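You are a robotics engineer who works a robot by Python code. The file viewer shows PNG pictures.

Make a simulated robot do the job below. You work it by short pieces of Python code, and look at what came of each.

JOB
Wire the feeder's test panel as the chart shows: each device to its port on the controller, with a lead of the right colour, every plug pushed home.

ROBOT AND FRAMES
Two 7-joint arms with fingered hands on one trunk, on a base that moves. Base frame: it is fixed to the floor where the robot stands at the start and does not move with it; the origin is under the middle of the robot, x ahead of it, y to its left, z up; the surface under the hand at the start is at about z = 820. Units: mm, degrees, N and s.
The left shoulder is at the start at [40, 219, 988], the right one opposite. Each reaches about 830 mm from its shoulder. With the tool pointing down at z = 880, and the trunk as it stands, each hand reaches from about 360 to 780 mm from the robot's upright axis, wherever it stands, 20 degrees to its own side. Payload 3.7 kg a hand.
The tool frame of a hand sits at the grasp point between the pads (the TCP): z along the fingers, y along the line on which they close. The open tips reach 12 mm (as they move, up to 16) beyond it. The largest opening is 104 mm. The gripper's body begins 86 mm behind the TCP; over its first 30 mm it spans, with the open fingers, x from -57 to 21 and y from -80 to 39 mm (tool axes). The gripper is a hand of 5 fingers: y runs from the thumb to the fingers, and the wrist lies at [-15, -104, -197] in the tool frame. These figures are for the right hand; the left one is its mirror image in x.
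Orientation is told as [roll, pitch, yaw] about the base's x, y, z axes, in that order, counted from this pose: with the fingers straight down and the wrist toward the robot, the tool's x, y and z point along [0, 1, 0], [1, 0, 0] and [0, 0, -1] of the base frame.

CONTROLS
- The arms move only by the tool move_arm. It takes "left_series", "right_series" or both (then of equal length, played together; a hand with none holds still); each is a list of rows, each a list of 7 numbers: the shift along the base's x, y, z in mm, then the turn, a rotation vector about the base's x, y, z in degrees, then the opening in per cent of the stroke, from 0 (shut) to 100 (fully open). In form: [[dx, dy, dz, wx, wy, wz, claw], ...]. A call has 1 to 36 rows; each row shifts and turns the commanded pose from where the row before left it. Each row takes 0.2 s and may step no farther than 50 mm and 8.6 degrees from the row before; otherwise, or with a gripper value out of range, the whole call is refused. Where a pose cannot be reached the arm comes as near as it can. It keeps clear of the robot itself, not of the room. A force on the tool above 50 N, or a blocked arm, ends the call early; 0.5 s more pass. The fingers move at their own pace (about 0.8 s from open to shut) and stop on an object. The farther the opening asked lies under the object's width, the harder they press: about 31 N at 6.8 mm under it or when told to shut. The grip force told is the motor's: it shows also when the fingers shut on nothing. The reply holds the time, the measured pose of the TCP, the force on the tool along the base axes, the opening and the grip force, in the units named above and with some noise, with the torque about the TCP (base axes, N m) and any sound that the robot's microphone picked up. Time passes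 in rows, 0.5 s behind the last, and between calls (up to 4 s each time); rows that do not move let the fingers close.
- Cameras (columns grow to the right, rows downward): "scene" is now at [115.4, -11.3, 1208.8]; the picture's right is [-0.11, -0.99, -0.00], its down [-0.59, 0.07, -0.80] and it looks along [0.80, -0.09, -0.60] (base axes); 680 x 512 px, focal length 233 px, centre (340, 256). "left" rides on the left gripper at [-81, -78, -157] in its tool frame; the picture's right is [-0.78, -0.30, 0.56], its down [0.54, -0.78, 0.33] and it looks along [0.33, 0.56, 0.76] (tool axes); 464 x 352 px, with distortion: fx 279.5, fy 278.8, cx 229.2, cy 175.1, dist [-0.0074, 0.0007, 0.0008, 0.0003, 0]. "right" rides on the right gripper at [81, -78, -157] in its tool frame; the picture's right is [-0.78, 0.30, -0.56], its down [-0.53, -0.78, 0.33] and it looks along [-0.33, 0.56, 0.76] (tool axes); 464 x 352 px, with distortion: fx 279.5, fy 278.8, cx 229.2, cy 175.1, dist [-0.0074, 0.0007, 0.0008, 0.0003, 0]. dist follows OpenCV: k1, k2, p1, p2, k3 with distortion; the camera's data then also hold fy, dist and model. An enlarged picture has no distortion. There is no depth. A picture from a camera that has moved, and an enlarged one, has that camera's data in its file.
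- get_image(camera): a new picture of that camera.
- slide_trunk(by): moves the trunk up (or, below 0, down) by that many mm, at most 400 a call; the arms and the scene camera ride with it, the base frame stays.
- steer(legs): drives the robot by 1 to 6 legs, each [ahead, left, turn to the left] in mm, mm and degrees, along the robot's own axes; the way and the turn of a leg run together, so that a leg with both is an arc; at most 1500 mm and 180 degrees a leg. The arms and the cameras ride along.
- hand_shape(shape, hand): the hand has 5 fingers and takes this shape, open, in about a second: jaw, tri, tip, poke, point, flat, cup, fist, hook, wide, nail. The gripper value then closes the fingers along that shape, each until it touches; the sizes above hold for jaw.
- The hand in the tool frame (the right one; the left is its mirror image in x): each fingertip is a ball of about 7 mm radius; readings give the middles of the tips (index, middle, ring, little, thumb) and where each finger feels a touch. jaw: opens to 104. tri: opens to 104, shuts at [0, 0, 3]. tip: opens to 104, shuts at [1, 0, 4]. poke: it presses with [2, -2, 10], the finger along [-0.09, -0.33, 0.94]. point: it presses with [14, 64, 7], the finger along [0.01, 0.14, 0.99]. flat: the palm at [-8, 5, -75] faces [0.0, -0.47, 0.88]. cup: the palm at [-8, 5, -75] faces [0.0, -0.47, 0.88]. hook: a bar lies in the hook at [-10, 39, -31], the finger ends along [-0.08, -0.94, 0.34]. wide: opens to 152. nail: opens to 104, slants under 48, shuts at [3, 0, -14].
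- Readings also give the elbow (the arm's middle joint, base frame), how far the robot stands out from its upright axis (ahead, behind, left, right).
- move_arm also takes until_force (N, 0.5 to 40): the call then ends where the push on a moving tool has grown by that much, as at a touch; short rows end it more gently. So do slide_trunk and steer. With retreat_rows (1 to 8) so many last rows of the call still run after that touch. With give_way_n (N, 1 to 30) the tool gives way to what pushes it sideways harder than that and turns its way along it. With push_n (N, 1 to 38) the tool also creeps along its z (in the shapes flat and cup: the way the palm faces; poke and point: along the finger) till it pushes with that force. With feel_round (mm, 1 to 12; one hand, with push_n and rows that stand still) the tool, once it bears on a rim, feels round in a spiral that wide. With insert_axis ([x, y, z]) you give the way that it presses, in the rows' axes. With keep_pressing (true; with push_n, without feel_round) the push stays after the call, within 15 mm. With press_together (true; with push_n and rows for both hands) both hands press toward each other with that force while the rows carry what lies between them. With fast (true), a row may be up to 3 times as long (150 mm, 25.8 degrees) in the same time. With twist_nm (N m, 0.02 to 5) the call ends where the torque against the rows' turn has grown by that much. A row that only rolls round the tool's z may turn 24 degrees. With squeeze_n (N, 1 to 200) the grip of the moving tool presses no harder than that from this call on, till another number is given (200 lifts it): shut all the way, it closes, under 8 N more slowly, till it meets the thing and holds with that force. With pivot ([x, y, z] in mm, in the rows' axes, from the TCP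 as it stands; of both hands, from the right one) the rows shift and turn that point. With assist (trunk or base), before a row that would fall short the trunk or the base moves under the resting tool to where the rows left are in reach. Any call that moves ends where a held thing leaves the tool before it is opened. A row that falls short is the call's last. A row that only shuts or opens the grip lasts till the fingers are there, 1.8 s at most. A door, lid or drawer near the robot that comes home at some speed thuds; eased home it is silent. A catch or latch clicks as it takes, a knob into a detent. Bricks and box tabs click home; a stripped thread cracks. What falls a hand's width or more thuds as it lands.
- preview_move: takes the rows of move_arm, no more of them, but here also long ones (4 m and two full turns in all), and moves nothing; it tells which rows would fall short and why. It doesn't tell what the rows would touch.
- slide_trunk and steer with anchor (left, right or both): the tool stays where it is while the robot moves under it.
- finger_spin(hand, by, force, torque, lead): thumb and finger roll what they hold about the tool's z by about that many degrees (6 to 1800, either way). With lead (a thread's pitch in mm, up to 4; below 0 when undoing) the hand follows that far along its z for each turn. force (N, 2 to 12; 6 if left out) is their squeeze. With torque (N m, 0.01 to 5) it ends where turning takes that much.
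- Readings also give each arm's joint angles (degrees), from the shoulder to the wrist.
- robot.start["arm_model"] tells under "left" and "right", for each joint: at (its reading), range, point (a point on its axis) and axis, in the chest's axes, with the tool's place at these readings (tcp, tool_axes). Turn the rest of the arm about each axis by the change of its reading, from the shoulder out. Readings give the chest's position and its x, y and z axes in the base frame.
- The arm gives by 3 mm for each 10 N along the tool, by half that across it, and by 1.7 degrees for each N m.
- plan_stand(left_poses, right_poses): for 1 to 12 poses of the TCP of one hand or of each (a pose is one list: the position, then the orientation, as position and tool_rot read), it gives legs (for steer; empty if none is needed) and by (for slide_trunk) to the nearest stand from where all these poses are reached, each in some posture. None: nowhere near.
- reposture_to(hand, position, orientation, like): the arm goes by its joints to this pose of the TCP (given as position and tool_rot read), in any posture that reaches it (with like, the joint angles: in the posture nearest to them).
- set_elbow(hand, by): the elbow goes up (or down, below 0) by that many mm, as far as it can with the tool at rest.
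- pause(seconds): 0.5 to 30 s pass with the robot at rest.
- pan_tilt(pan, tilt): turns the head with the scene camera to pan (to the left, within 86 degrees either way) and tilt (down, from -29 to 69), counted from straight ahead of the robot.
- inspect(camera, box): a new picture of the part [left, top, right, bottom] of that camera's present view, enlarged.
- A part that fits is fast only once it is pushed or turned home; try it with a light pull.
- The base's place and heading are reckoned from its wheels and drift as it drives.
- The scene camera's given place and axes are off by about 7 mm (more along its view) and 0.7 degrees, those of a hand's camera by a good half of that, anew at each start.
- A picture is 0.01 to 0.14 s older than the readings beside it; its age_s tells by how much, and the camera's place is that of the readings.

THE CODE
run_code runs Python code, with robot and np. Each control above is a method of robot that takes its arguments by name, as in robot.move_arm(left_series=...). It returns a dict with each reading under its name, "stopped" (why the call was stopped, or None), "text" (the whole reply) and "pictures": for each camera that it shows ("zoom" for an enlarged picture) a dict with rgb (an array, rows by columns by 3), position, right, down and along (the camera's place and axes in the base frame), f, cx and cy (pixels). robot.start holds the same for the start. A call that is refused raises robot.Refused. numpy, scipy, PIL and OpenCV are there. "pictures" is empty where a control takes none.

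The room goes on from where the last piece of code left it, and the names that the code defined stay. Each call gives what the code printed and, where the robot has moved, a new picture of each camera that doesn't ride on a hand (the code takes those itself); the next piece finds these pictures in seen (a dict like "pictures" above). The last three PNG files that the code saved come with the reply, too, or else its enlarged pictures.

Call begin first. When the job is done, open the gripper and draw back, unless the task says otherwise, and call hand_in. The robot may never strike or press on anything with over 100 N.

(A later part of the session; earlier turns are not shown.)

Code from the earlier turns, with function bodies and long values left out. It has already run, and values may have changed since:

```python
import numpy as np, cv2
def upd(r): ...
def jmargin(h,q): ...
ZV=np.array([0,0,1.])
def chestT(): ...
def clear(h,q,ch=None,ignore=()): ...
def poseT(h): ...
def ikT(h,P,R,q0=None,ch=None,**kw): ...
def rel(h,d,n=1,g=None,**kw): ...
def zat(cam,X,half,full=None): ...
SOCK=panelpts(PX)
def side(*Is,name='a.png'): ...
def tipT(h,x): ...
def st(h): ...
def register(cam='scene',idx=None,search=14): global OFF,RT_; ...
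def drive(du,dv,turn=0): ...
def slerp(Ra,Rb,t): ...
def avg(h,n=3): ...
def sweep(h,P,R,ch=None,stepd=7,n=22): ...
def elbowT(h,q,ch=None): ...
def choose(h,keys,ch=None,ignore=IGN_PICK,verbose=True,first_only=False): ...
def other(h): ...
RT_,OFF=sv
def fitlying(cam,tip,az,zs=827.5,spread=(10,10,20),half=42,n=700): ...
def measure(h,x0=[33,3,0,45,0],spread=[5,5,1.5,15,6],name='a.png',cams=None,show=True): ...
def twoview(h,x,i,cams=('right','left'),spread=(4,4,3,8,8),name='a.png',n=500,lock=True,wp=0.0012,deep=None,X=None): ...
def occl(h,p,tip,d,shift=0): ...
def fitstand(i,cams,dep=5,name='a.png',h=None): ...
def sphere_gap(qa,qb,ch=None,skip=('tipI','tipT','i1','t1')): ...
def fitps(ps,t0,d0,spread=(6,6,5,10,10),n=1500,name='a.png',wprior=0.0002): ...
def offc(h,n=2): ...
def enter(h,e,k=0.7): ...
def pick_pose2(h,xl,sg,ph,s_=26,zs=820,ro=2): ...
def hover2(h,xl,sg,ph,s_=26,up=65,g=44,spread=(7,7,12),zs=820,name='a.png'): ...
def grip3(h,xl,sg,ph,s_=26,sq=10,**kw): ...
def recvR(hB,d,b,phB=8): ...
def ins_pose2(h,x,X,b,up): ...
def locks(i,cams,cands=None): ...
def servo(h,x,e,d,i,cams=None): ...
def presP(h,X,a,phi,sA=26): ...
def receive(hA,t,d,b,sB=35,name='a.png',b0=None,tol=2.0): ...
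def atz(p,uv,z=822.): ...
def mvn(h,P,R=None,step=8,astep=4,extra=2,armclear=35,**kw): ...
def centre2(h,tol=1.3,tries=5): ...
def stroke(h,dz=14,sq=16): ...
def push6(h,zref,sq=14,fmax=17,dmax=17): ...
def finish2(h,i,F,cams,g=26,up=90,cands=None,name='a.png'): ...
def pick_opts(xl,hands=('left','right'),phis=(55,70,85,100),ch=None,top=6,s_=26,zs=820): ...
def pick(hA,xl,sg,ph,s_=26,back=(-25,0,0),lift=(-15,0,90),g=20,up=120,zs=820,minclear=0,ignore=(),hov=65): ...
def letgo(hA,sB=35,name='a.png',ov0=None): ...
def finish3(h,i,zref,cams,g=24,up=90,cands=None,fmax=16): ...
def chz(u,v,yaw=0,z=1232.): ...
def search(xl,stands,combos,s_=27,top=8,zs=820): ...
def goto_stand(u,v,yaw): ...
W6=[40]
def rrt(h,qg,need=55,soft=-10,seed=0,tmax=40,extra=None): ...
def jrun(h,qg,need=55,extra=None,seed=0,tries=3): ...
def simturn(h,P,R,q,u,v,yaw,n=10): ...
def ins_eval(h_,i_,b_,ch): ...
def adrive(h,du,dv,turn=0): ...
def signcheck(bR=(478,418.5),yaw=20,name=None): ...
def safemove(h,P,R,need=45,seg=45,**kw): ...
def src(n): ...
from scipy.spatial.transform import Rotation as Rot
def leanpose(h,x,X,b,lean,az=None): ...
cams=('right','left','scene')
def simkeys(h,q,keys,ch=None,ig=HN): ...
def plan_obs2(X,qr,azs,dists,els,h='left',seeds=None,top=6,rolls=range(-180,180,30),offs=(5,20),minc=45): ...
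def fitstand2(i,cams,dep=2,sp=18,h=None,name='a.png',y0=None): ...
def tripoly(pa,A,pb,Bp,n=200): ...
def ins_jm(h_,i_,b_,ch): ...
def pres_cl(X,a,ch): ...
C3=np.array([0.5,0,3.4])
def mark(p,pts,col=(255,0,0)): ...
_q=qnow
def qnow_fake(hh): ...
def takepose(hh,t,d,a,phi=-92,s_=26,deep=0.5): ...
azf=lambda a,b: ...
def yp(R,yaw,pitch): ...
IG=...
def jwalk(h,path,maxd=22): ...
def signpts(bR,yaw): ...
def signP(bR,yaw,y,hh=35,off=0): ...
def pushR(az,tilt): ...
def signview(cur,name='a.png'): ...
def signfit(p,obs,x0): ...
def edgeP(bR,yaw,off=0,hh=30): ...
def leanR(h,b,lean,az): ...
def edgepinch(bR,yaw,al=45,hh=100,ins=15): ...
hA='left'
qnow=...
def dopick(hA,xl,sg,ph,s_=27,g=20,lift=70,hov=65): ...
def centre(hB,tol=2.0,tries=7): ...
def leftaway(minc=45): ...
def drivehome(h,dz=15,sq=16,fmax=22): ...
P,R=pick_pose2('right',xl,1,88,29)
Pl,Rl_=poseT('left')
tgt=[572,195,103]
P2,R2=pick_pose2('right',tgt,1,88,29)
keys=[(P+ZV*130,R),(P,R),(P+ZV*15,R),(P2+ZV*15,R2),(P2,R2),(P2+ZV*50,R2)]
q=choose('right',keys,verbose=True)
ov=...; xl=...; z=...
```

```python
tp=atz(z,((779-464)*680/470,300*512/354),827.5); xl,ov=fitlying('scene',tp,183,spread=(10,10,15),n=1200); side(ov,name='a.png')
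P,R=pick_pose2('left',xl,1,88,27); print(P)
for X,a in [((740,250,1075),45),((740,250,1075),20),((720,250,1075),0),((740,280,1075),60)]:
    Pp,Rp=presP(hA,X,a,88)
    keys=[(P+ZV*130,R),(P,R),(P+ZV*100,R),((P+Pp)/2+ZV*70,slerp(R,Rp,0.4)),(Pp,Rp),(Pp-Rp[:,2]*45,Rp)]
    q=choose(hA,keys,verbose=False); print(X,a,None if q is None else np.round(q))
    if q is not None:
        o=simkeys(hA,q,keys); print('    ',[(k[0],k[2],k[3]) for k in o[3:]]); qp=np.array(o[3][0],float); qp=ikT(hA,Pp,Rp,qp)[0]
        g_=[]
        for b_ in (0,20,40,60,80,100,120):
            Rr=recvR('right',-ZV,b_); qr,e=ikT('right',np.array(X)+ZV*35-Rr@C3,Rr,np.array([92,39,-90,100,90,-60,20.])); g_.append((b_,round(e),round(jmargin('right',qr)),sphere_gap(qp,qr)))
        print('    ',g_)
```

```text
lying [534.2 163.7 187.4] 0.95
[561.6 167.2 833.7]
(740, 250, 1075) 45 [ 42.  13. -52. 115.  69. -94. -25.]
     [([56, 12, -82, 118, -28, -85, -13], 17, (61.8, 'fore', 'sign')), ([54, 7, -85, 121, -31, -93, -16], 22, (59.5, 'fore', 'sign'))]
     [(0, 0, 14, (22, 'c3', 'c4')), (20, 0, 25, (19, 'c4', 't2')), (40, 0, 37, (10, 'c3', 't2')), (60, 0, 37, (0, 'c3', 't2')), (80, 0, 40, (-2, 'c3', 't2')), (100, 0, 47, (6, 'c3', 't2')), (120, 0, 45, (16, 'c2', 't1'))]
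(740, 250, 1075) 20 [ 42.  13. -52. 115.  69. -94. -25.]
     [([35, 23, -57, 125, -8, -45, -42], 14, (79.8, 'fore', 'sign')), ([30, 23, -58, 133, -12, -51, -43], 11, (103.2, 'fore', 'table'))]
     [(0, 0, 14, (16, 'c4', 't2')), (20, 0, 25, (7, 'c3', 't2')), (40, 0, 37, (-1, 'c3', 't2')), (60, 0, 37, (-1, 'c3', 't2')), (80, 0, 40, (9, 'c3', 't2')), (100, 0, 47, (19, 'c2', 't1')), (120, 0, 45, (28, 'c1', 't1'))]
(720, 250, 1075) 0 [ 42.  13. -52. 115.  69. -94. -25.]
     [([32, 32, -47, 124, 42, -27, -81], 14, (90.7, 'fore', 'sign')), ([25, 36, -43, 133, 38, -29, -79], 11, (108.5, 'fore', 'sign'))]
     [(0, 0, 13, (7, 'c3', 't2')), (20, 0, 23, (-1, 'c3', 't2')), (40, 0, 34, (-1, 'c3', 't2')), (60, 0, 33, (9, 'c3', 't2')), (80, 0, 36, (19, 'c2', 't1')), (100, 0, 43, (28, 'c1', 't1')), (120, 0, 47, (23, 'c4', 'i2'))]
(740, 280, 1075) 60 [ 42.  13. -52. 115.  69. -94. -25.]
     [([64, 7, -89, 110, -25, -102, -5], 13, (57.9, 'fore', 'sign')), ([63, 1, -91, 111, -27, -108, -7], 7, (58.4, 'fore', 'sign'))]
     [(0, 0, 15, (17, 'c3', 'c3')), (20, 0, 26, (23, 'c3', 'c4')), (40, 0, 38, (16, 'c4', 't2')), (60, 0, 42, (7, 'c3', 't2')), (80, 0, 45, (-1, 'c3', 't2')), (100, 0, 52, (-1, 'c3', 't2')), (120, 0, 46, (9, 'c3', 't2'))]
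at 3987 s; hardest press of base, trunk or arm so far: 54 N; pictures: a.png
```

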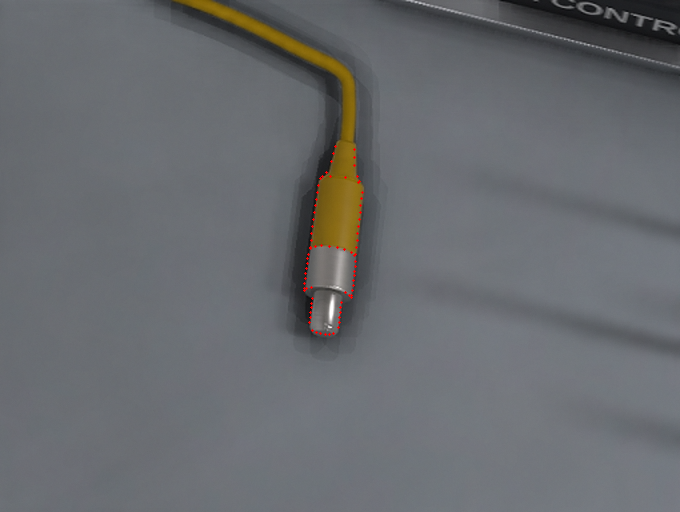

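```python
P,R=pick_pose2('left',xl,-1,88,27); R90=Rot.from_euler('z',-100,degrees=True).as_matrix()@R
for st_ in [(240,95,0),(220,60,0),(200,20,10),(170,0,22),(150,-40,22)]:
    ch=chz(*st_); keys=[(P+ZV*130,R),(P,R),(P+ZV*100,R),(P+[35,45,130],R90)]
    W6[0]=25
    q=choose(hA,keys,ch=ch,verbose=False); W6[0]=0
    print(st_,None if q is None else np.round(q))
    if q is not None:
        o=simkeys(hA,q,keys,ch); print('    ',[(k[0],k[2],k[3]) for k in o])
```

```text
(240, 95, 0) [ 105.    5. -117.  112.  -75.   95.   18.]
     [([89, -1, -129, 101, -88, 86, 20], 18, (61.8, 'fore', 'post0')), ([101, 3, -120, 110, -78, 92, 19], 20, (85.7, 'fore', 'post0')), ([121, 27, -142, 141, -140, 60, -52], 3, (161.5, 'fore', 'post0'))]
(220, 60, 0) [  94.   16. -108.  113.  -86.  107.   16.]
     [([81, 12, -119, 103, -100, 97, 14], 9, (61.8, 'fore', 'post0')), ([91, 15, -111, 112, -89, 105, 16], 10, (85.7, 'fore', 'post0')), ([112, 45, -133, 139, -139, 64, -72], 5, (141.3, 'fore', 'sign'))]
(200, 20, 10) [  92.   12. -106.  106.  -93.  110.    2.]
     [([79, 8, -116, 95, -106, 99, 1], 7, (61.8, 'fore', 'post0')), ([89, 12, -108, 105, -96, 108, 2], 7, (85.7, 'fore', 'post0')), ([108, 42, -126, 127, -134, 55, -88], 8, (158.0, 'fore', 'sign'))]
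(170, 0, 22) [  91.    1. -104.   90.   80. -109.  165.]
     [([78, -3, -114, 79, 70, -98, 165], 7, (61.8, 'fore', 'post0')), ([88, 0, -107, 89, 78, -107, 165], 7, (85.7, 'fore', 'post0')), ([103, 28, -119, 110, 56, -47, 76], 10, (161.5, 'fore', 'post0'))]
(150, -40, 22) [ 102.    1. -118.   88.   90.  -95.  160.]
     [([87, -4, -127, 77, 81, -86, 162], 10, (61.8, 'fore', 'post0')), ([99, 0, -120, 86, 88, -93, 161], 10, (85.7, 'fore', 'post0')), ([113, 25, -134, 104, 63, -33, 75], 13, (161.5, 'fore', 'post0'))]
at 3987 s; hardest press of base, trunk or arm so far: 54 N; pictures: none, as the robot has not moved
```

```python
for st_ in [(150,-40,22),(150,-80,22),(130,-60,22)]:
    ch=chz(*st_); Pm=np.array([520,150,1000.]); keys=[(P+ZV*130,R),(P,R),(P+ZV*100,R),(Pm,R90)]
    W6[0]=25; q=choose(hA,keys,ch=ch,verbose=False); W6[0]=0
    o=simkeys(hA,q,keys,ch); print(st_,np.round(q),[(k[0],k[2],k[3]) for k in o], clear('right',qnow('right'),ch))
    dP=np.array([266-st_[0],95-st_[1],0]); Pp,Rp=presP(hA,(730,250,1075),-65,-92)
    print('     ',[(k[0],k[2],k[3]) for k in simkeys(hA,np.array(o[-1][0],float),[(Pm+dP,R90),((Pm+dP+Pp)/2+ZV*40,slerp(R90,Rp,0.45)),(Pp,Rp),(Pp-Rp[:,2]*45,Rp)],ig=())])
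```

```text
(150, -40, 22) [ 102.    1. -118.   88.   90.  -95.  160.] [([87, -4, -127, 77, 81, -86, 162], 10, (61.8, 'fore', 'post0')), ([99, 0, -120, 86, 88, -93, 161], 10, (85.7, 'fore', 'post0')), ([118, 25, -128, 124, 56, -46, 92], 14, (163.2, 'fore', 'post0'))] (162.4, 'fore', 'chart')
      [([108, 45, -115, 121, 50, -24, 106], 20, (97.9, 'tipI', 'plug1')), ([39, 38, -58, 112, 5, -12, 139], 24, (46.4, 'fore', 'sign')), ([38, 46, -56, 114, 7, -6, 140], 30, (28.5, 'fore', 'sign'))]
(150, -80, 22) [ 101.    7. -118.   90.   86.  -96.  157.] [([87, 2, -125, 79, 77, -86, 159], 13, (61.8, 'fore', 'post0')), ([98, 6, -119, 89, 84, -93, 158], 13, (85.7, 'fore', 'post0')), ([118, 33, -129, 124, 57, -44, 83], 17, (163.2, 'fore', 'post0'))] (148.5, 'fore', 'chart')
      [([108, 48, -115, 120, 57, -22, 98], 19, (97.1, 'palm2', 'sign')), ([38, 38, -56, 112, 9, -12, 134], 25, (46.2, 'fore', 'sign')), ([37, 46, -56, 114, 12, -6, 135], 30, (28.5, 'fore', 'sign'))]
(130, -60, 22) [ 100.    2. -117.   83.   87.  -96.  155.] [([85, -3, -125, 72, 78, -87, 156], 16, (61.8, 'fore', 'post0')), ([97, 2, -119, 82, 85, -94, 155], 16, (85.7, 'fore', 'post0')), ([116, 28, -126, 119, 59, -45, 83], 19, (163.2, 'fore', 'post0'))] (172.5, 'fore', 'chart')
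      [([106, 45, -113, 118, 56, -23, 98], 22, (95.3, 'tipI', 'plug1')), ([38, 38, -56, 112, 10, -12, 133], 26, (46.1, 'fore', 'sign')), ([37, 46, -56, 114, 12, -6, 135], 30, (28.5, 'fore', 'sign'))]
at 3987 s; hardest press of base, trunk or arm so far: 54 N; pictures: none, as the robot has not moved
```

```python
c,C=chestT(); drive(130-c[0],-60-c[1]); register()
xl,ov=fitlying('scene',xl[:2],xl[2],spread=(6,6,8)); P,R=pick_pose2('left',xl,-1,88,27); R90=Rot.from_euler('z',-100,degrees=True).as_matrix()@R
q,e=ikT(hA,P+ZV*130,R,np.array([100,2,-117,83,87,-96,155.])); print(np.round(q),e)
rel(hA,[0,0,0],g=26,squeeze_n=18); path=rrt(hA,q,need=60); print([np.round(k).astype(int).tolist() for k in path])
xA=None
if jwalk(hA,path): xA=dopick(hA,xl,-1,88)
```

```text
clear [(145.3, 'tipT', 'sign'), (121.6, 'fore', 'chart')]
None [] chest [ 121.9  -61.9 1235.7]
register n 2 shift [2.8 1.8] rot -0.06 res 0.01
lying [534.1 164.5 187.2] 0.86
[ 100.    1. -117.   81.   86.  -95.  153.] 0.11370781024643846
[[100, 1, -117, 81, 86, -95, 153]]
left T [560.9 165.8 958.5] F [ 0.2  0.  -0.2] w 23.6 gf 0.0 q [  97    2 -114   81   83  -98  153] clr (113.1, 't1', 'post0') []
lying [532.8 166.9 187.2] 0.77
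left T [551.3 150.2 901.5] F [-0.4 -0.1 -0.1] w 37.5 gf 0.0 q [  92   -1 -118   81   81  -93  158] clr (70.4, 'tipI', 'table') []
down err [-0.8 -0.   0.4] None True F [ 0.4 -0.2  0.4]
  shut w 9.9 9.7 F [-0.3  2.8  5.8] z 832.3 [[-2.0, 10.6, 7.0], None, None, None, [-1.3, -5.6, 3.8]]
  lifted w 9.4 gf 12.1 tips [[-0.7, 12.7, 4.0], [0.3, -10.5, 2.3]] touch [[-0.6, 7.8, 4.5], [-0.4, -5.5, 2.9]]
w 9.4 gf 12.1 tips [[-0.7, 12.7, 4.0], [0.3, -10.5, 2.3]] touch [[-1.7, 8.2, 3.6], [-1.1, -5.7, 3.3]] [-1.6  0.   0. ]
inhand [ 23.9  -2.8   3.5 -93.1  -0.4] 0.66 w 9.4 gf 12.1
left T [557.4 169.1 909.3] F [ 0.  -1.1  0.1] w 9.4 gf 12.1 q [  89    3 -112   80   75  -98  154] clr (80.2, 'tipI', 'table') []
at 4017 s; hardest press of base, trunk or arm so far: 54 N; pictures: scene, a.png
```

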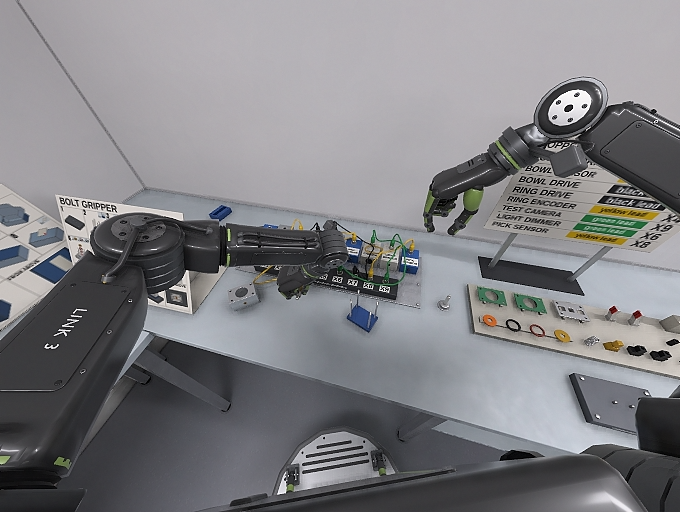

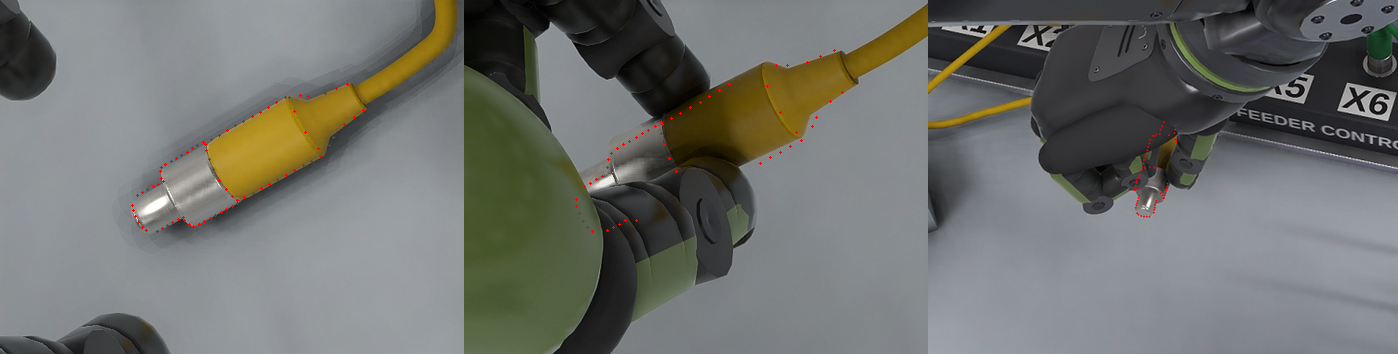

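```python
Pc,Rc=poseT(hA); mvn(hA,Pc+[-10,-10,50],Rc,step=14,extra=0); mvn(hA,[515,115,1015],R90,step=12,astep=5,extra=1); st(hA)
c,C=chestT(); drive(270-c[0],108-c[1]); register(); st(hA)
Pc,Rc=poseT(hA); qt=ikT(hA,Pc,Rc,np.array([52,30,-55,126,50,-80,55.]))[0]; dz=elbowT(hA,qt)[2]-elbowT(hA,qnow(hA))[2]; print(np.round(qt),dz,clear(hA,qt))
print([(np.round(q).astype(int).tolist(),round(clear(hA,q)[0])) for q in sorted([q for q in sweep(hA,Pc,Rc) if q[5]<0 and q[0]>30],key=lambda q:q[0])][::2])
i=9; Rq=recvR('right',-ZV,52,0); qins,e=ikT('right',SOCK[i]+ZV*26-Rq@C3,Rq,np.array([73,11,-93,60,80,-50,10.])); print(np.round(qins),e,clear('right',qins,ignore=['dev0']))
qnow=lambda hh: np.array([78,30,-25,85,80,-92,35.]) if hh=='left' else _q(hh)
try: O=plan_obs2(SOCK[i]+ZV*15,[qins],azs=(100,115,130,145),dists=(400,480),els=(32,42),seeds=[[74,45,-54,88,122,-88,-104],[100,66,-98,96,-58,65,50]],top=8)
finally: qnow=_q
```

```text
left T [ 512.7  115.2 1013.7] F [-0.2  0.1 -0.1] w 9.6 gf 11.7 q [ 107   28 -113  120   60  -56   80] clr (113.1, 'tipI', 'post0') []
clear [(98.8, 'tipI', 'plug1'), (126.9, 'fore', 'chart')]
None [] chest [ 270.2  109.7 1236.1]
too few
left T [ 658.6  286.4 1015. ] F [ 0.2 -0.4 -0.5] w 9.7 gf 12.1 q [ 107   28 -113  120   60  -56   80] clr (99.3, 'tipI', 'plug1') []
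[ 61.  26. -62. 119.  45. -92.  52.] -212.24191324044546 (82.5, 'fore', 'sign')
[([35, 2, -32, 119, 18, -112, 20], 78), ([39, 8, -37, 119, 25, -109, 28], 67), ([47, 16, -46, 119, 34, -103, 39], 70), ([56, 23, -57, 119, 42, -96, 48], 77), ([67, 28, -69, 119, 48, -88, 57], 90), ([78, 31, -81, 119, 52, -79, 64], 99), ([90, 31, -94, 119, 56, -70, 70], 99), ([102, 29, -107, 119, 59, -61, 77], 99), ([113, 25, -119, 119, 61, -51, 84], 99), ([122, 19, -130, 119, 61, -41, 92], 99), ([131, 11, -140, 119, 59, -30, 102], 99)]
[ 77.   0. -95.  48.  67. -43.  28.] 0.008223427293040307 (19.9, 'tipT', 'dev1')
134 (145, 480, 42, 90, 20) [ 702.  545. 1127.] [ 64  46 -35  80 104 -84 -93] ((86.1, 't1', 'sign'), 108)
134 (145, 480, 42, 90, 20) [ 702.  545. 1127.] [ 69  50 -45  80 110 -79 -95] ((86.1, 't1', 'sign'), 108)
131 (145, 480, 42, 90, 20) [ 702.  545. 1127.] [ 91  57 -82  80 -49  65  76] ((86.1, 't1', 'sign'), 108)
128 (145, 480, 42, 60, 20) [ 703.  576. 1108.] [ 60  45 -29  72 102 -82 -73] ((66.1, 't2', 'sign'), 133)
128 (130, 480, 42, 120, 20) [ 718.  546. 1134.] [ 95  48 -86  65 -46  83  33] ((74.1, 'i2', 'sign'), 112)
128 (145, 480, 42, 60, 20) [ 703.  576. 1108.] [ 65  50 -41  72 111 -76 -74] ((66.1, 't2', 'sign'), 133)
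126 (100, 400, 42, -180, 5) [ 795.  540. 1048.] [ 85  32 -84  41 -59  81 -58] ((69.9, 'fore', 'sign'), 108)
126 (115, 400, 42, 120, 5) [ 795.  546. 1043.] [ 90  23 -89  30 -58  90  12] ((91.1, 'cam', 'sign'), 97)
at 4030 s; hardest press of base, trunk or arm so far: 54 N; pictures: scene, 6772_zoom.png, 6773_zoom.png, 6774_zoom.png
```

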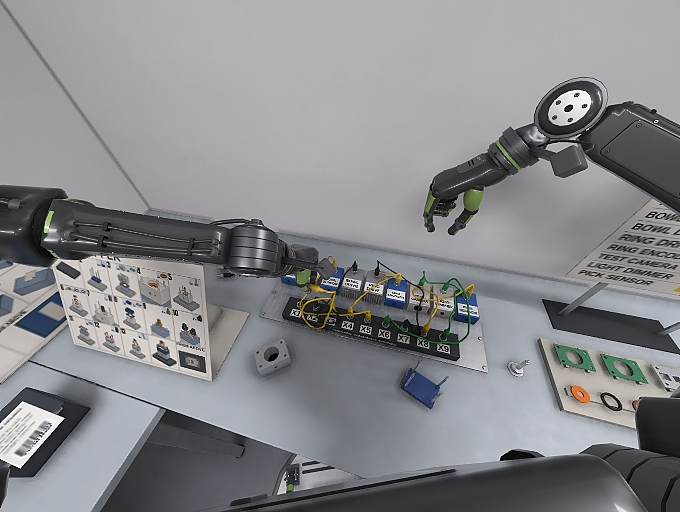

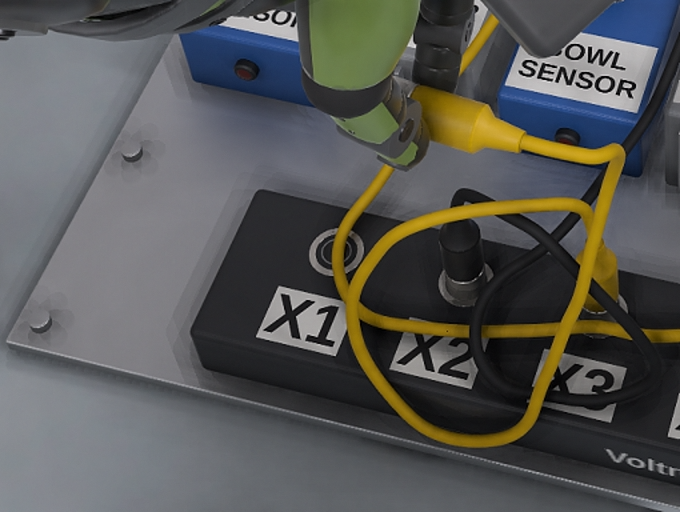

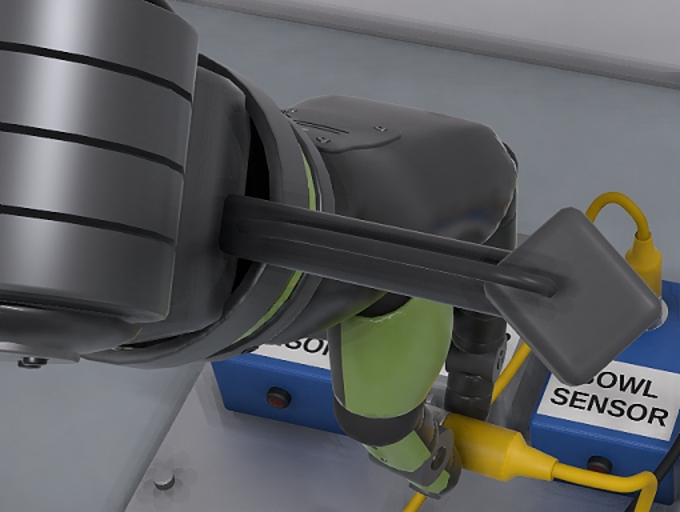

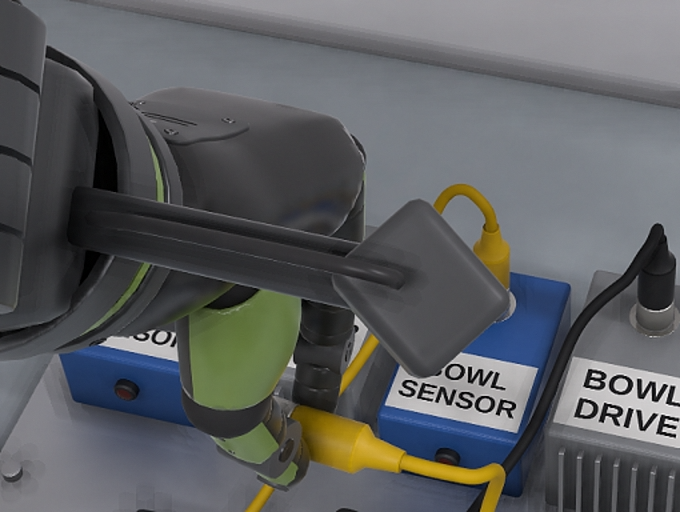

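```python
Oo=[k for k in O if k[1:6]==(145,480,42,90,20) and k[8][5]<0][1]
upd(robot.set_elbow(hand='left',by=-245)); st(hA)
Pc,Rc=poseT(hA); Pp,Rp=presP(hA,(720,215,1085),-65,-92)
K=[(Pc+(Pp-Pc)*f+ZV*dz,slerp(Rc,Rp,f)) for f,dz in ((0.35,25),(0.7,20),(1,0))]
o=simkeys(hA,qnow(hA),[(Pc,Rc)]+K+[(Pp-Rp[:,2]*45,Rp)],ig=()); print([(k[0],k[2],k[3]) for k in o])
for P_,R_ in K: mvn(hA,P_,R_,step=12,astep=5,extra=1,armclear=48)
st(hA); register()
xA,ov2=measure(hA,x0=xA,spread=[3,3,1.5,12,6],cams=[hA,'scene'],name=None); t,d=tipT(hA,xA); print(t,d,offc(hA))
z=zat('scene',[[650,300,850],[720,215,1150]],55); side(*ov2,z['rgb'],name='a.png')
```

```text
left T [ 659.4  286.2 1016.2] F [ 0.5 -0.3 -1.3] w 9.7 gf 11.9 q [ 55  22 -55 120  41 -97  47] clr (76.2, 'fore', 'sign') []
[([45, 24, -38, 121, 48, -81, 57], 21, (77.2, 'fore', 'sign')), ([28, 18, -29, 121, 47, -60, 66], 22, (80.8, 'fore', 'sign')), ([14, 7, -26, 117, 45, -38, 68], 23, (69.1, 'fore', 'table')), ([13, 15, -22, 120, 54, -36, 66], 24, (63.9, 'fore', 'sign'))]
left T [ 718.2  216.4 1110.9] F [ 0.1 -0.2 -0.4] w 9.7 gf 12.2 q [ 16  12 -30 118  40 -34  76] clr (75.8, 'fore', 'table') []
register n 2 shift [-0.9 -2.9] rot -0.03 res 0.10
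inhand [ 21.8  -6.9   3.5 -96.4  -0.7] 1.23 w 9.7 gf 11.8
[ 722.4  210.6 1088.3] [-0.   0.1 -1. ] [0.8 0.  0.2]
at 4040 s; hardest press of base, trunk or arm so far: 54 N; pictures: scene, a.png
```

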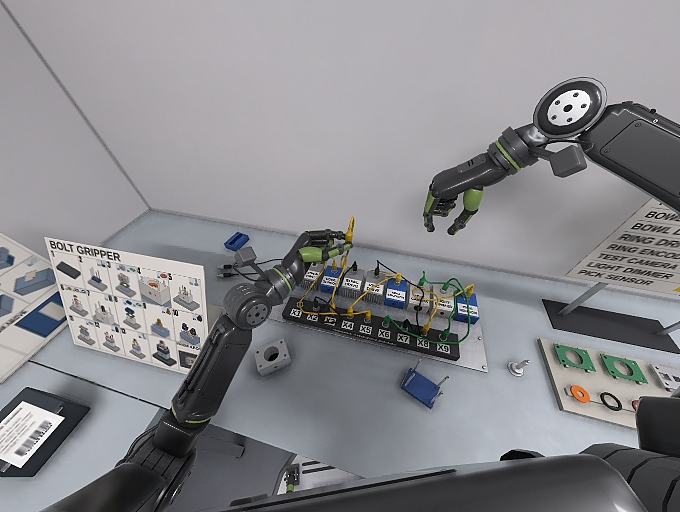

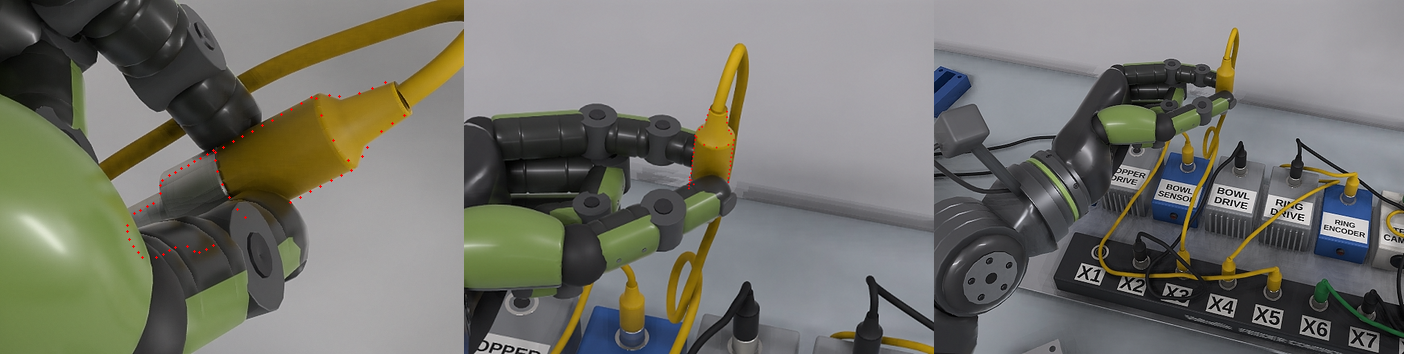

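```python
b=92; h='right'
def hover_recv(hA,xA,b):
    h=other(hA); t,d=tipT(hA,xA); Rr=recvR(h,d,b); Pr=t-d*38-Rr@[0,0,3.4]
    o=simkeys(h,qnow(h),[poseT(h),(Pr+ZV*140,Rr),(Pr,Rr)],ig=()); print(o)
    if min(k[2] for k in o)<5 or max(k[1] for k in o)>1: raise RuntimeError('bad path')
    rel(h,[0,0,0],g=28,squeeze_n=18)
    mvn(h,Pr+ZV*140,Rr,step=25,astep=7,armclear=50); mvn(h,Pr+ZV*95,Rr,step=20)
    ps=[zat(h,t-d*40,50),zat('scene',t-d*45,55)]
    for p in ps: occl(hA,p,t,d)
    tA,dA,ov=fitps(ps,t,d,spread=(4,4,3,6,6),name='b.png',wprior=0.0006); return tA,dA
CT=[-0.2]
def centre(hB,tol=2.0,tries=7):
    R=poseT(hB)[1]; sg_=1 if hB=='right' else -1
    for k in range(tries):
        r=rel(hB,[0,0,0],g=0,n=5,squeeze_n=4); oc=offc(hB,3); print('  try',k,'off',oc,'w',r[hB+'_grip_width'])
        if oc is None: return False
        if abs(oc[0]*sg_-CT[0])<1.9:
            r=rel(hB,[0,0,0],g=0,n=3,squeeze_n=10); oc=offc(hB,5); print('   held',oc,avg(hB,1))
            if oc is None: return False
            if abs(oc[0]*sg_-CT[0])<1.3 and r[hB+'_grip_width']>4.5: return True
        rel(hB,[0,0,0],g=24); rel(hB,R[:,0]*np.clip((oc[0]-CT[0]*sg_)*0.4,-2.5,2.5),n=1); rel(hB,[0,0,0],n=2)
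    return False
tA,dA=hover_recv(hA,xA,b)
```

```text
[([116, 42, -84, 96, 115, -70, -12], np.float64(0.0), 40, (131.5, 'fore', 'chart')), ([104, 47, -92, 109, 102, -54, -9], np.float64(0.0), 35, (135.5, 'fore', 'chart'))]
plug [ 722.1  210.9 1093.4] [  5.   9. -99.] sc 0.74
at 4046 s; hardest press of base, trunk or arm so far: 54 N; pictures: scene, b.png
```

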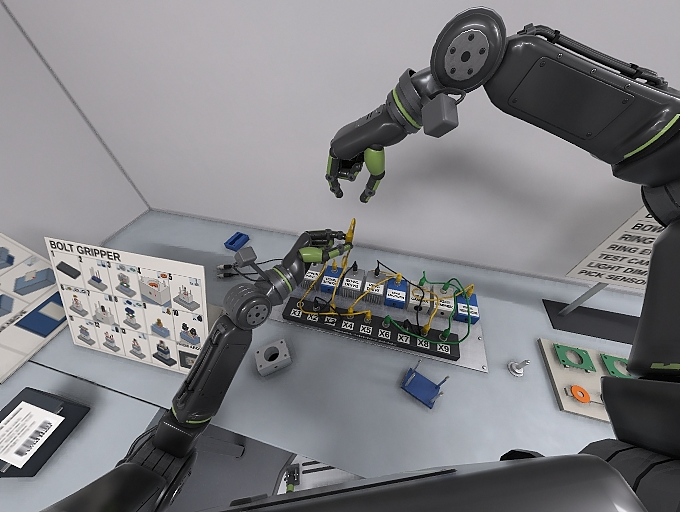

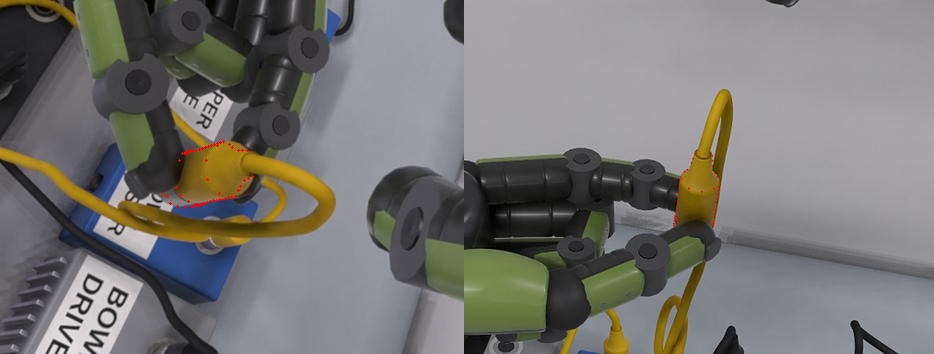

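```python
tA=tA-[0,0,2.5]
x=receive(hA,tA,dA,b,sB=34); print(x)
if x is not None: rel(h,[0,0,0],g=0,n=1,squeeze_n=5); print(offc(h,2)); st(hA)
```

```text
axis shift [-1.7  0.9 -0. ] sA 22.8
plug [ 723.8  211.8 1088.1] [   1.    8. -100.] sc 0.72
  corr [2.1 0.7 0.2] kin [ 2.7  0.1 -0.4] cam [-1.  -0.   3.1]
  try 0 off [-0.2  0.   0.3] w 6.3
   held [2.8 0.  0. ] w 4.5 gf 10.0 tips [[0.7, 11.0, 4.6], [-1.4, -13.6, 2.3]] touch [[1.1, 6.4, 4.9], [1.5, -8.4, 3.3]]
  try 1 off [-0.8  0.   2. ] w 9.1
   held [-1.2  0.   1. ] w 7.3 gf 9.9 tips [[0.4, 11.2, 4.1], [0.3, -12.7, 3.2]] touch [[0.2, 7.9, 4.2], [0.3, -6.5, 4.2]]
  alone w 6.4 gf 8.8 tips [[0.8, 12.0, 5.0], [0.5, -11.5, 3.0]] touch [[-0.7, 7.4, 4.9], [0.1, -7.0, 3.1]]
inhand [42.   5.   1.3 19.6 -3. ] 1.26 w 6.4 gf 8.8
[42.   5.   1.3 19.6 -3. ]
[-0.3  0.   1.1]
left T [ 698.   254.8 1100.9] F [-0.6  0.2  0.6] w 24.5 gf 0.1 q [ 15  22 -29 120  49 -28  75] clr (68.7, 'fore', 'sign') []
at 4076 s; hardest press of base, trunk or arm so far: 54 N; pictures: scene, a.png
```

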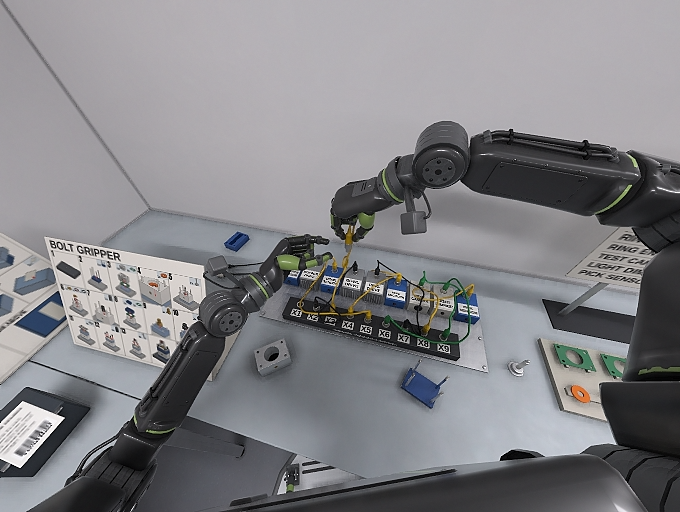

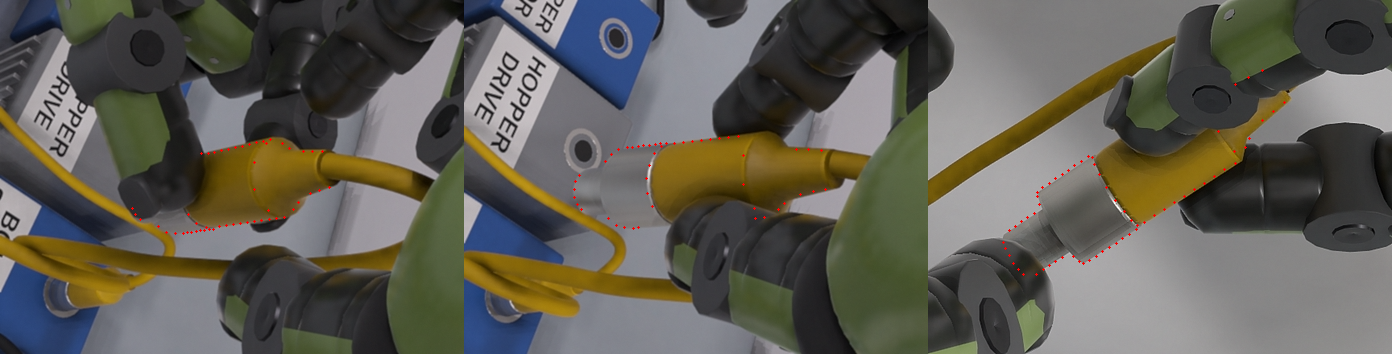

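```python
for b_ in (45,55,65,75):
    Pi,Ri=ins_pose2(h,x,SOCK[i],b_,-10); q,e=ikT(h,Pi,Ri,qins); print(b_,np.round(q),round(e,1),round(jmargin(h,q)),clear(h,q,ignore=['dev0','dev1']),sphere_gap(Oo[8],q))
leftaway(); jrun('left',Oo[8],need=55)
SHIFT={}; locks(i,('left','scene'),cands=[10,0]); print(offc(h,1))
```

```text
45 [  80.   -9. -107.   48.   47.  -55.   50.] 0.1 14 (52.4, 'cam', 'sign') (95, 'i1', 'fore')
55 [  80.   -4. -107.   53.   48.  -48.   43.] 0.0 19 (61.6, 'tipT', 'plate') (115, 'i1', 'fore')
65 [  80.   -0. -105.   56.   50.  -42.   32.] 0.1 23 (61.7, 'tipT', 'plate') (135, 'i1', 'fore')
75 [  79.    3. -103.   57.   57.  -36.   16.] 0.1 26 (61.6, 'tipT', 'plate') (154, 'i1', 'fore')
away (60.0, 22, 47, 1.0, 0.15)
left T [ 657.6  387.  1286.8] F [-0.7 -0.3  0.5] w 24.5 gf 0.1 q [ 61  46 -23 111  92 -68  59] clr (187.5, 'fore', 'sign') []
  path [[69, 50, -45, 80, 110, -79, -95]]
left T [ 701.6  545.  1125.1] F [-0.1  0.6  0. ] w 24.5 gf 0.0 q [ 67  49 -42  80 108 -80 -94] clr (84.3, 't1', 'sign') []
  lock left 0.56 [ 0.5 -1.7  1.4]
  lock scene 0.59 [0.1 0.  0. ]
[-1.9  0.   0.7]
at 4085 s; hardest press of base, trunk or arm so far: 54 N; pictures: scene, 6869_zoom.png, 6871_zoom.png
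```

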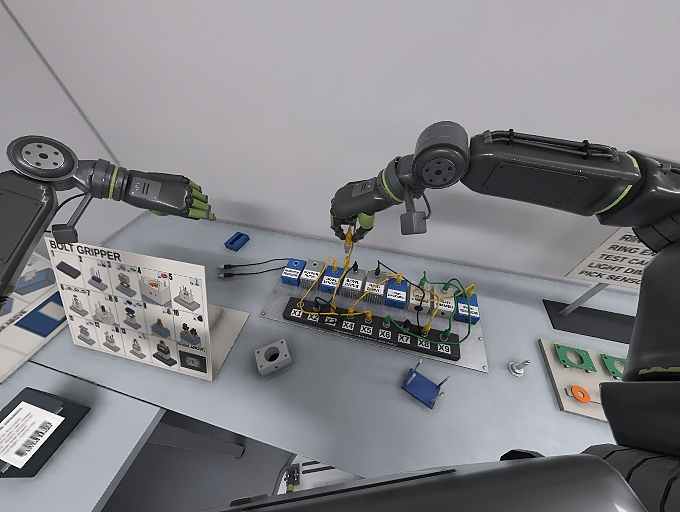

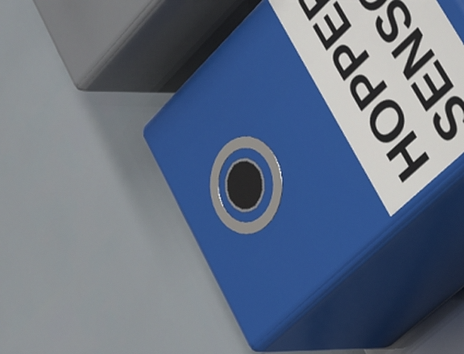

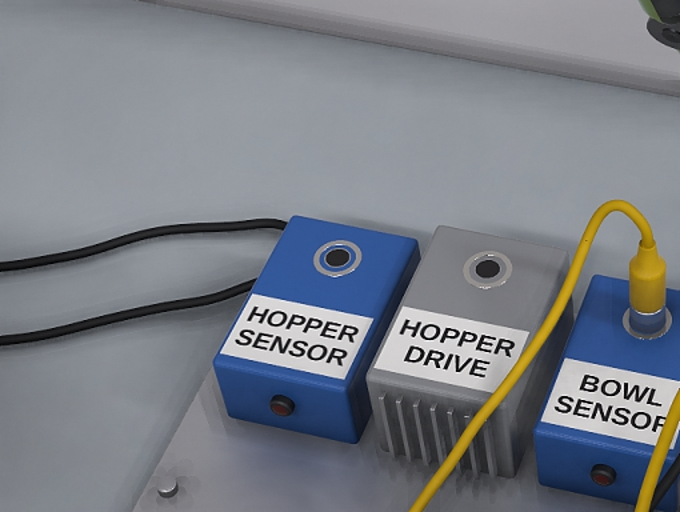

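```python
Pi,Ri=ins_pose2(h,x,SOCK[i],72,16)
mvn(h,Pi+[-70,-40,140],slerp(poseT(h)[1],Ri,0.7),step=18,astep=5,extra=0); mvn(h,Pi+[-20,0,55],Ri,step=14,astep=5,extra=0); mvn(h,Pi,Ri,step=8); st(h)
locks(i,(h,),cands=[10])
x,e,d,ov=twoview(h,x,i,cams,spread=(4,4,3,10,10)); print(offc(h),avg(h,1))
```

```text
right T [825.7 411.9 925.5] F [0.4 0.4 0.6] w 8.3 gf 5.2 q [  84    4 -105   62   56  -40   24] clr (42.3, 'tipT', 'dev1') []
  lock right 0.6 [0.6 0.2 0.6]
[('right', 0.61, [0.6, 0.2, 0.6]), ('left', 0.59, [1.5, -1.6, 2.3]), ('scene', 0.6, [0.0, -0.1, -0.0])] 
  tip-sock [-6.1  0.2 22.4] tilt [-6.  -1.4] sc 0.73 x [37.6  1.8  1.1 25.1 -6.2]
[-1.1  0.   0.2] w 8.1 gf 5.1 tips [[1.0, 13.0, 4.5], [-0.4, -11.9, 2.9]] touch [[0.3, 8.6, 5.1], [0.0, -5.5, 3.2]]
at 4093 s; hardest press of base, trunk or arm so far: 54 N; pictures: scene, a.png
```

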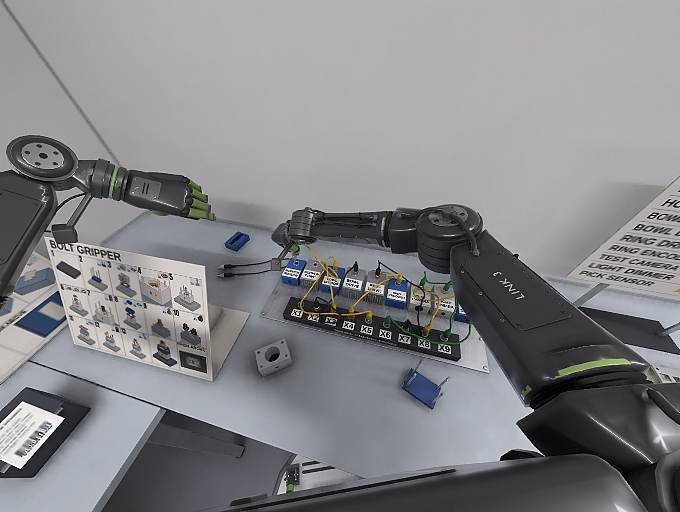

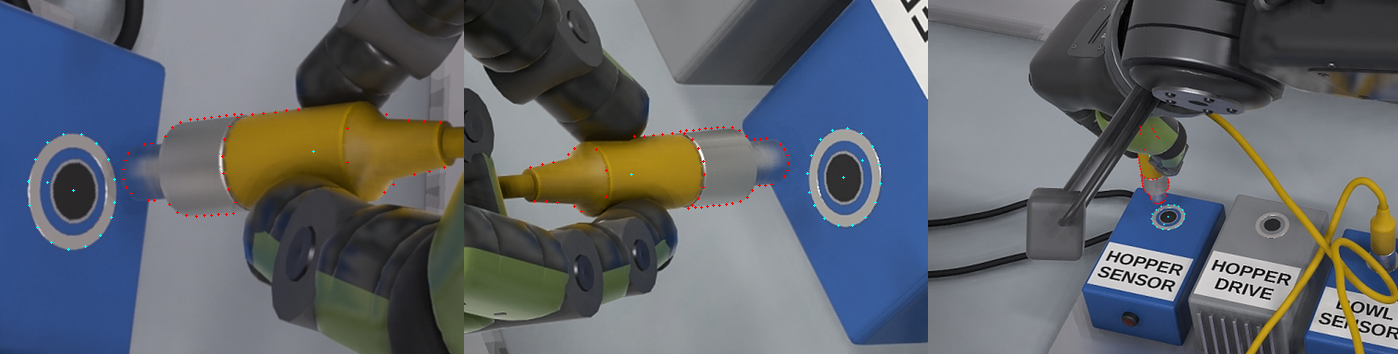

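```python
x,e,d=servo(h,x,e,d,i,cams)
if np.linalg.norm(e[:2])<1.6:
    zref,dep=enter(h,e); y,(t,d)=fitstand(i,cams,dep=2,h=h,name='b.png'); print(offc(h,2),avg(h,1))
```

```text
[('right', 0.47, [0.7, -0.2, 0.5]), ('left', 0.41, [1.5, -1.7, 2.2]), ('scene', 0.37, [0.1, -0.1, -0.0])] 
  tip-sock [ 1.3 -0.4  3.1] tilt [-1.4 -0.2] sc 0.62 x [38.4  2.9  0.4 25.  -5.9]
[('right', 0.45, [-0.5, 0.7, -0.5]), ('left', 0.41, [1.4, -1.7, 2.2]), ('scene', 0.37, [0.0, -0.1, -0.1])] 
  tip-sock [ 0.7 -0.1  2.4] tilt [-0.9 -0.4] sc 0.62 x [36.8  3.3  0.9 24.7 -6.1]
  enter depth 2.5 [] w 7.7 [-0.9 -0.9  0.3]
standing [ 0.4 -0.3  1.7  0.  -1.6] 0.51
[ 0.   0.  -0.4] w 7.3 gf 5.3 tips [[1.0, 13.0, 4.5], [-0.4, -11.9, 2.9]] touch [[-0.1, 7.6, 4.2], [1.0, -7.0, 3.3]]
at 4100 s; hardest press of base, trunk or arm so far: 54 N; pictures: scene, a.png, b.png
```

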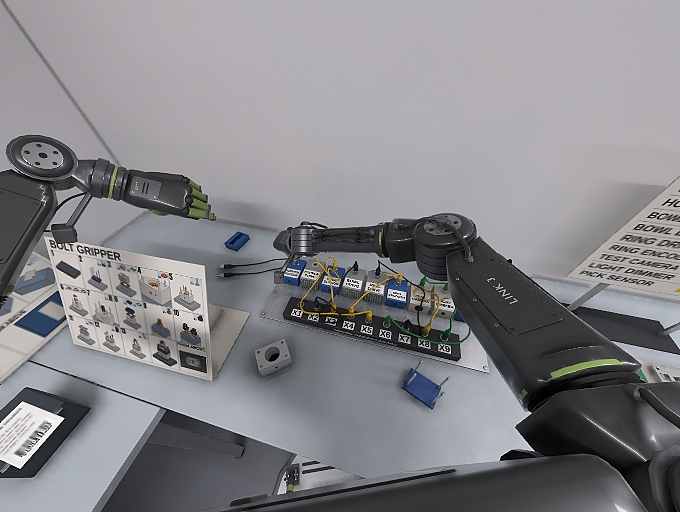

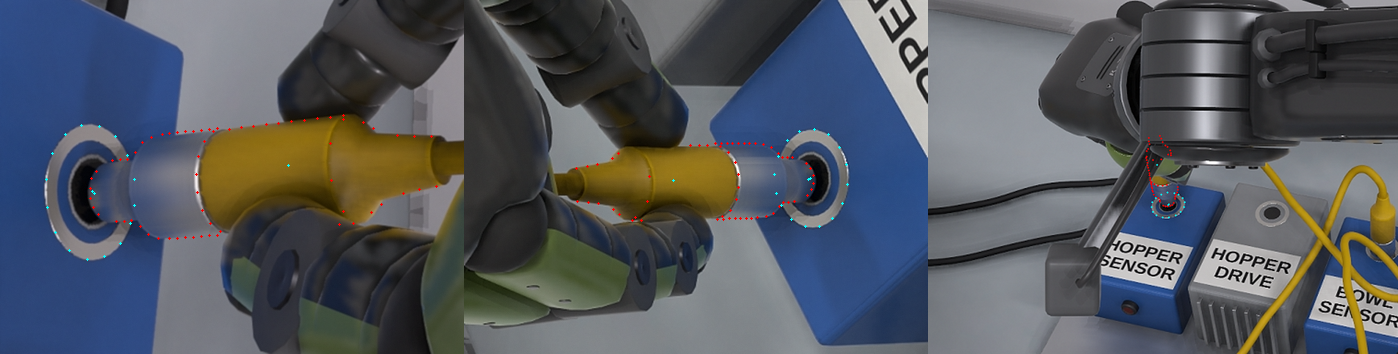

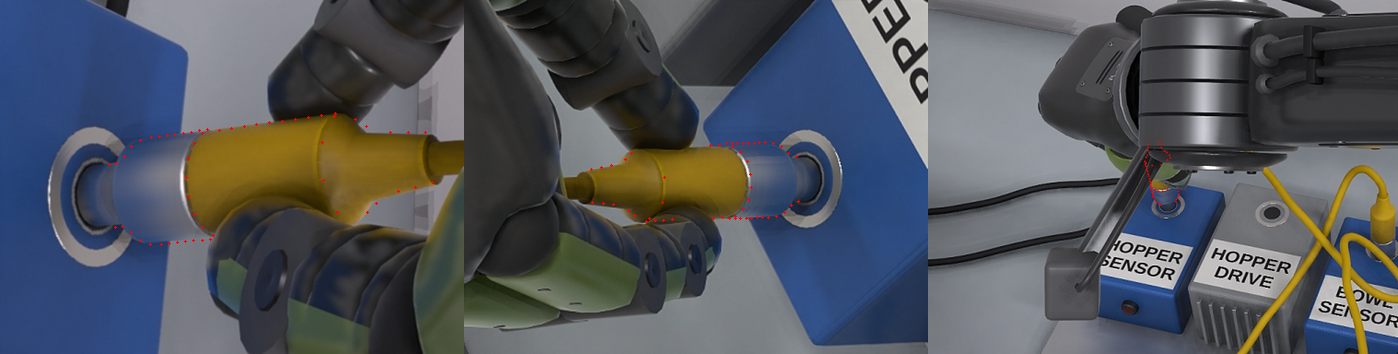

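```python
r=rel(h,[0,0,-2.0],n=1,squeeze_n=5); print(RT_.T@np.array(r[h+'_wrist_force']))
for k in range(2):
    P,R=poseT(h); ang=np.degrees(np.arctan2(-R[2,0],-R[2,2])); step=min(10,ang-3)
    piv=P+R@np.array([0.3,0.5,3.7]); Rn=R@Rot.from_euler('y',step,degrees=True).as_matrix(); Pn=piv-Rn@np.array([0.3,0.5,3.7])
    rv=RT_@Rot.from_matrix(Rn@R.T).as_rotvec(degrees=True); dp=RT_@(Pn-P)
    r=upd(robot.move_arm(right_series=[[*map(float,dp/5),*map(float,rv/5),0]]*5+[[0]*7]*2)); R2=poseT(h)[1]
    print('lean',round(ang,1),'->',round(np.degrees(np.arctan2(-R2[2,0],-R2[2,2])),1),RT_.T@np.array(r[h+'_wrist_force']),r[h+'_grip_width'])
    y,(t,d)=fitstand2(i,cams,dep=2,sp=10,h=h,name='b.png')
    if np.hypot(y[3],y[4])>7 or y[2]<0.8: break
print(offc(h,2),avg(h,1))
```

```text
[ 0.1 -0.4  2.1]
lean 24.0 -> 14.0 [ 0.7 -0.6  1.8] 7.3
standing [ 0.5 -0.2  0.6  0.6 -3.4] 0.56
[ 0.7  0.  -0.4] w 7.3 gf 4.5 tips [[1.0, 13.0, 4.5], [-1.8, -11.8, 3.4]] touch [[-0.1, 8.5, 4.1], [0.6, -6.0, 2.8]]
at 4104 s; hardest press of base, trunk or arm so far: 54 N; pictures: scene, b.png
```

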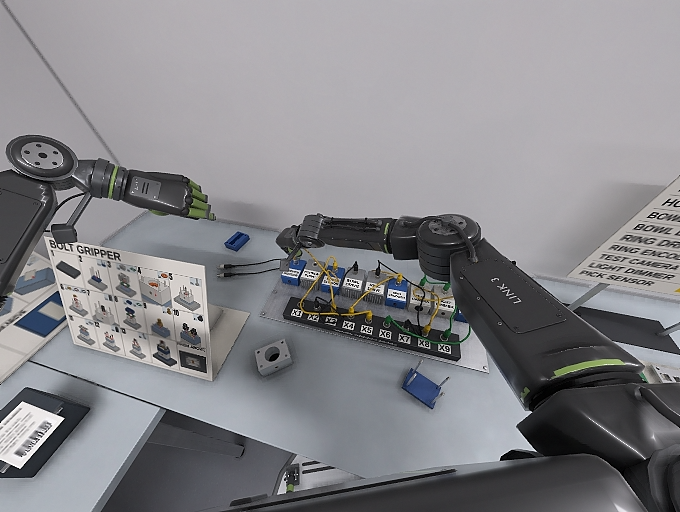

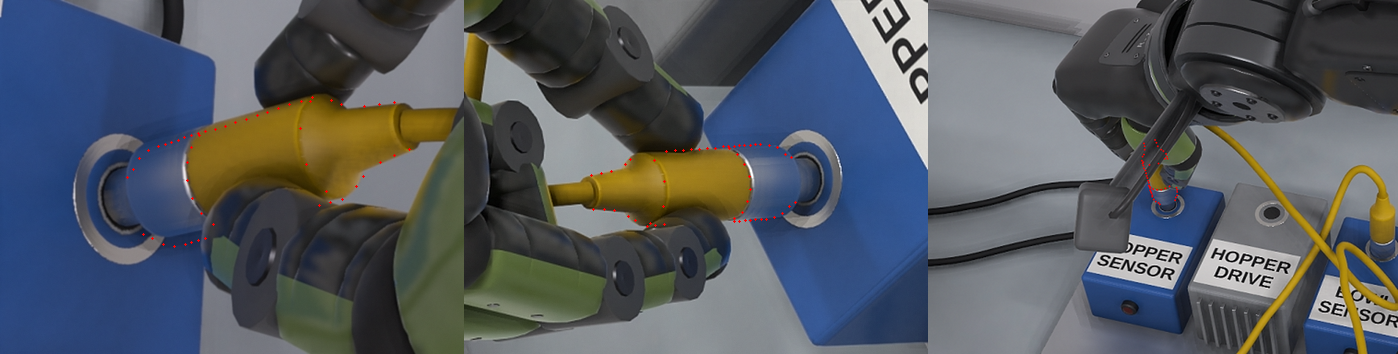

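```python
def unlean(h,step):
    P,R=poseT(h); c_=np.array([0.3,0.5,3.7]); piv=P+R@c_; Rn=R@Rot.from_euler('y',step,degrees=True).as_matrix(); Pn=piv-Rn@c_
    rv=RT_@Rot.from_matrix(Rn@R.T).as_rotvec(degrees=True); dp=RT_@(Pn-P)
    r=upd(robot.move_arm(right_series=[[*map(float,dp/5),*map(float,rv/5),0]]*5+[[0]*7]*2)); R2=poseT(h)[1]
    print('lean',round(np.degrees(np.arctan2(-R2[2,0],-R2[2,2])),1),RT_.T@np.array(r[h+'_wrist_force']),r[h+'_grip_width'])
rel(h,[0,-0.8,-0.5],n=1); unlean(h,9); y,(t,d)=fitstand2(i,cams,dep=2,sp=10,h=h,name='b.png'); print(offc(h,2),avg(h,1)); st(h)
```

```text
lean 5.1 [ 1.3 -0.3  1.5] 7.4
standing [ 0.2 -0.2  2.1 -1.9  0.8] 0.58
[ 1.1  0.  -0.5] w 7.4 gf 4.4 tips [[1.0, 13.0, 4.5], [-1.8, -11.8, 3.4]] touch [[0.0, 8.3, 4.5], [-0.5, -5.6, 2.8]]
right T [829.5 410.9 900.6] F [ 0.7 -1.3  1.4] w 7.4 gf 4.4 q [ 78   5 -99  52  82 -32  -1] clr (21.9, 'tipT', 'dev1') []
at 4109 s; hardest press of base, trunk or arm so far: 54 N; pictures: scene, b.png
```

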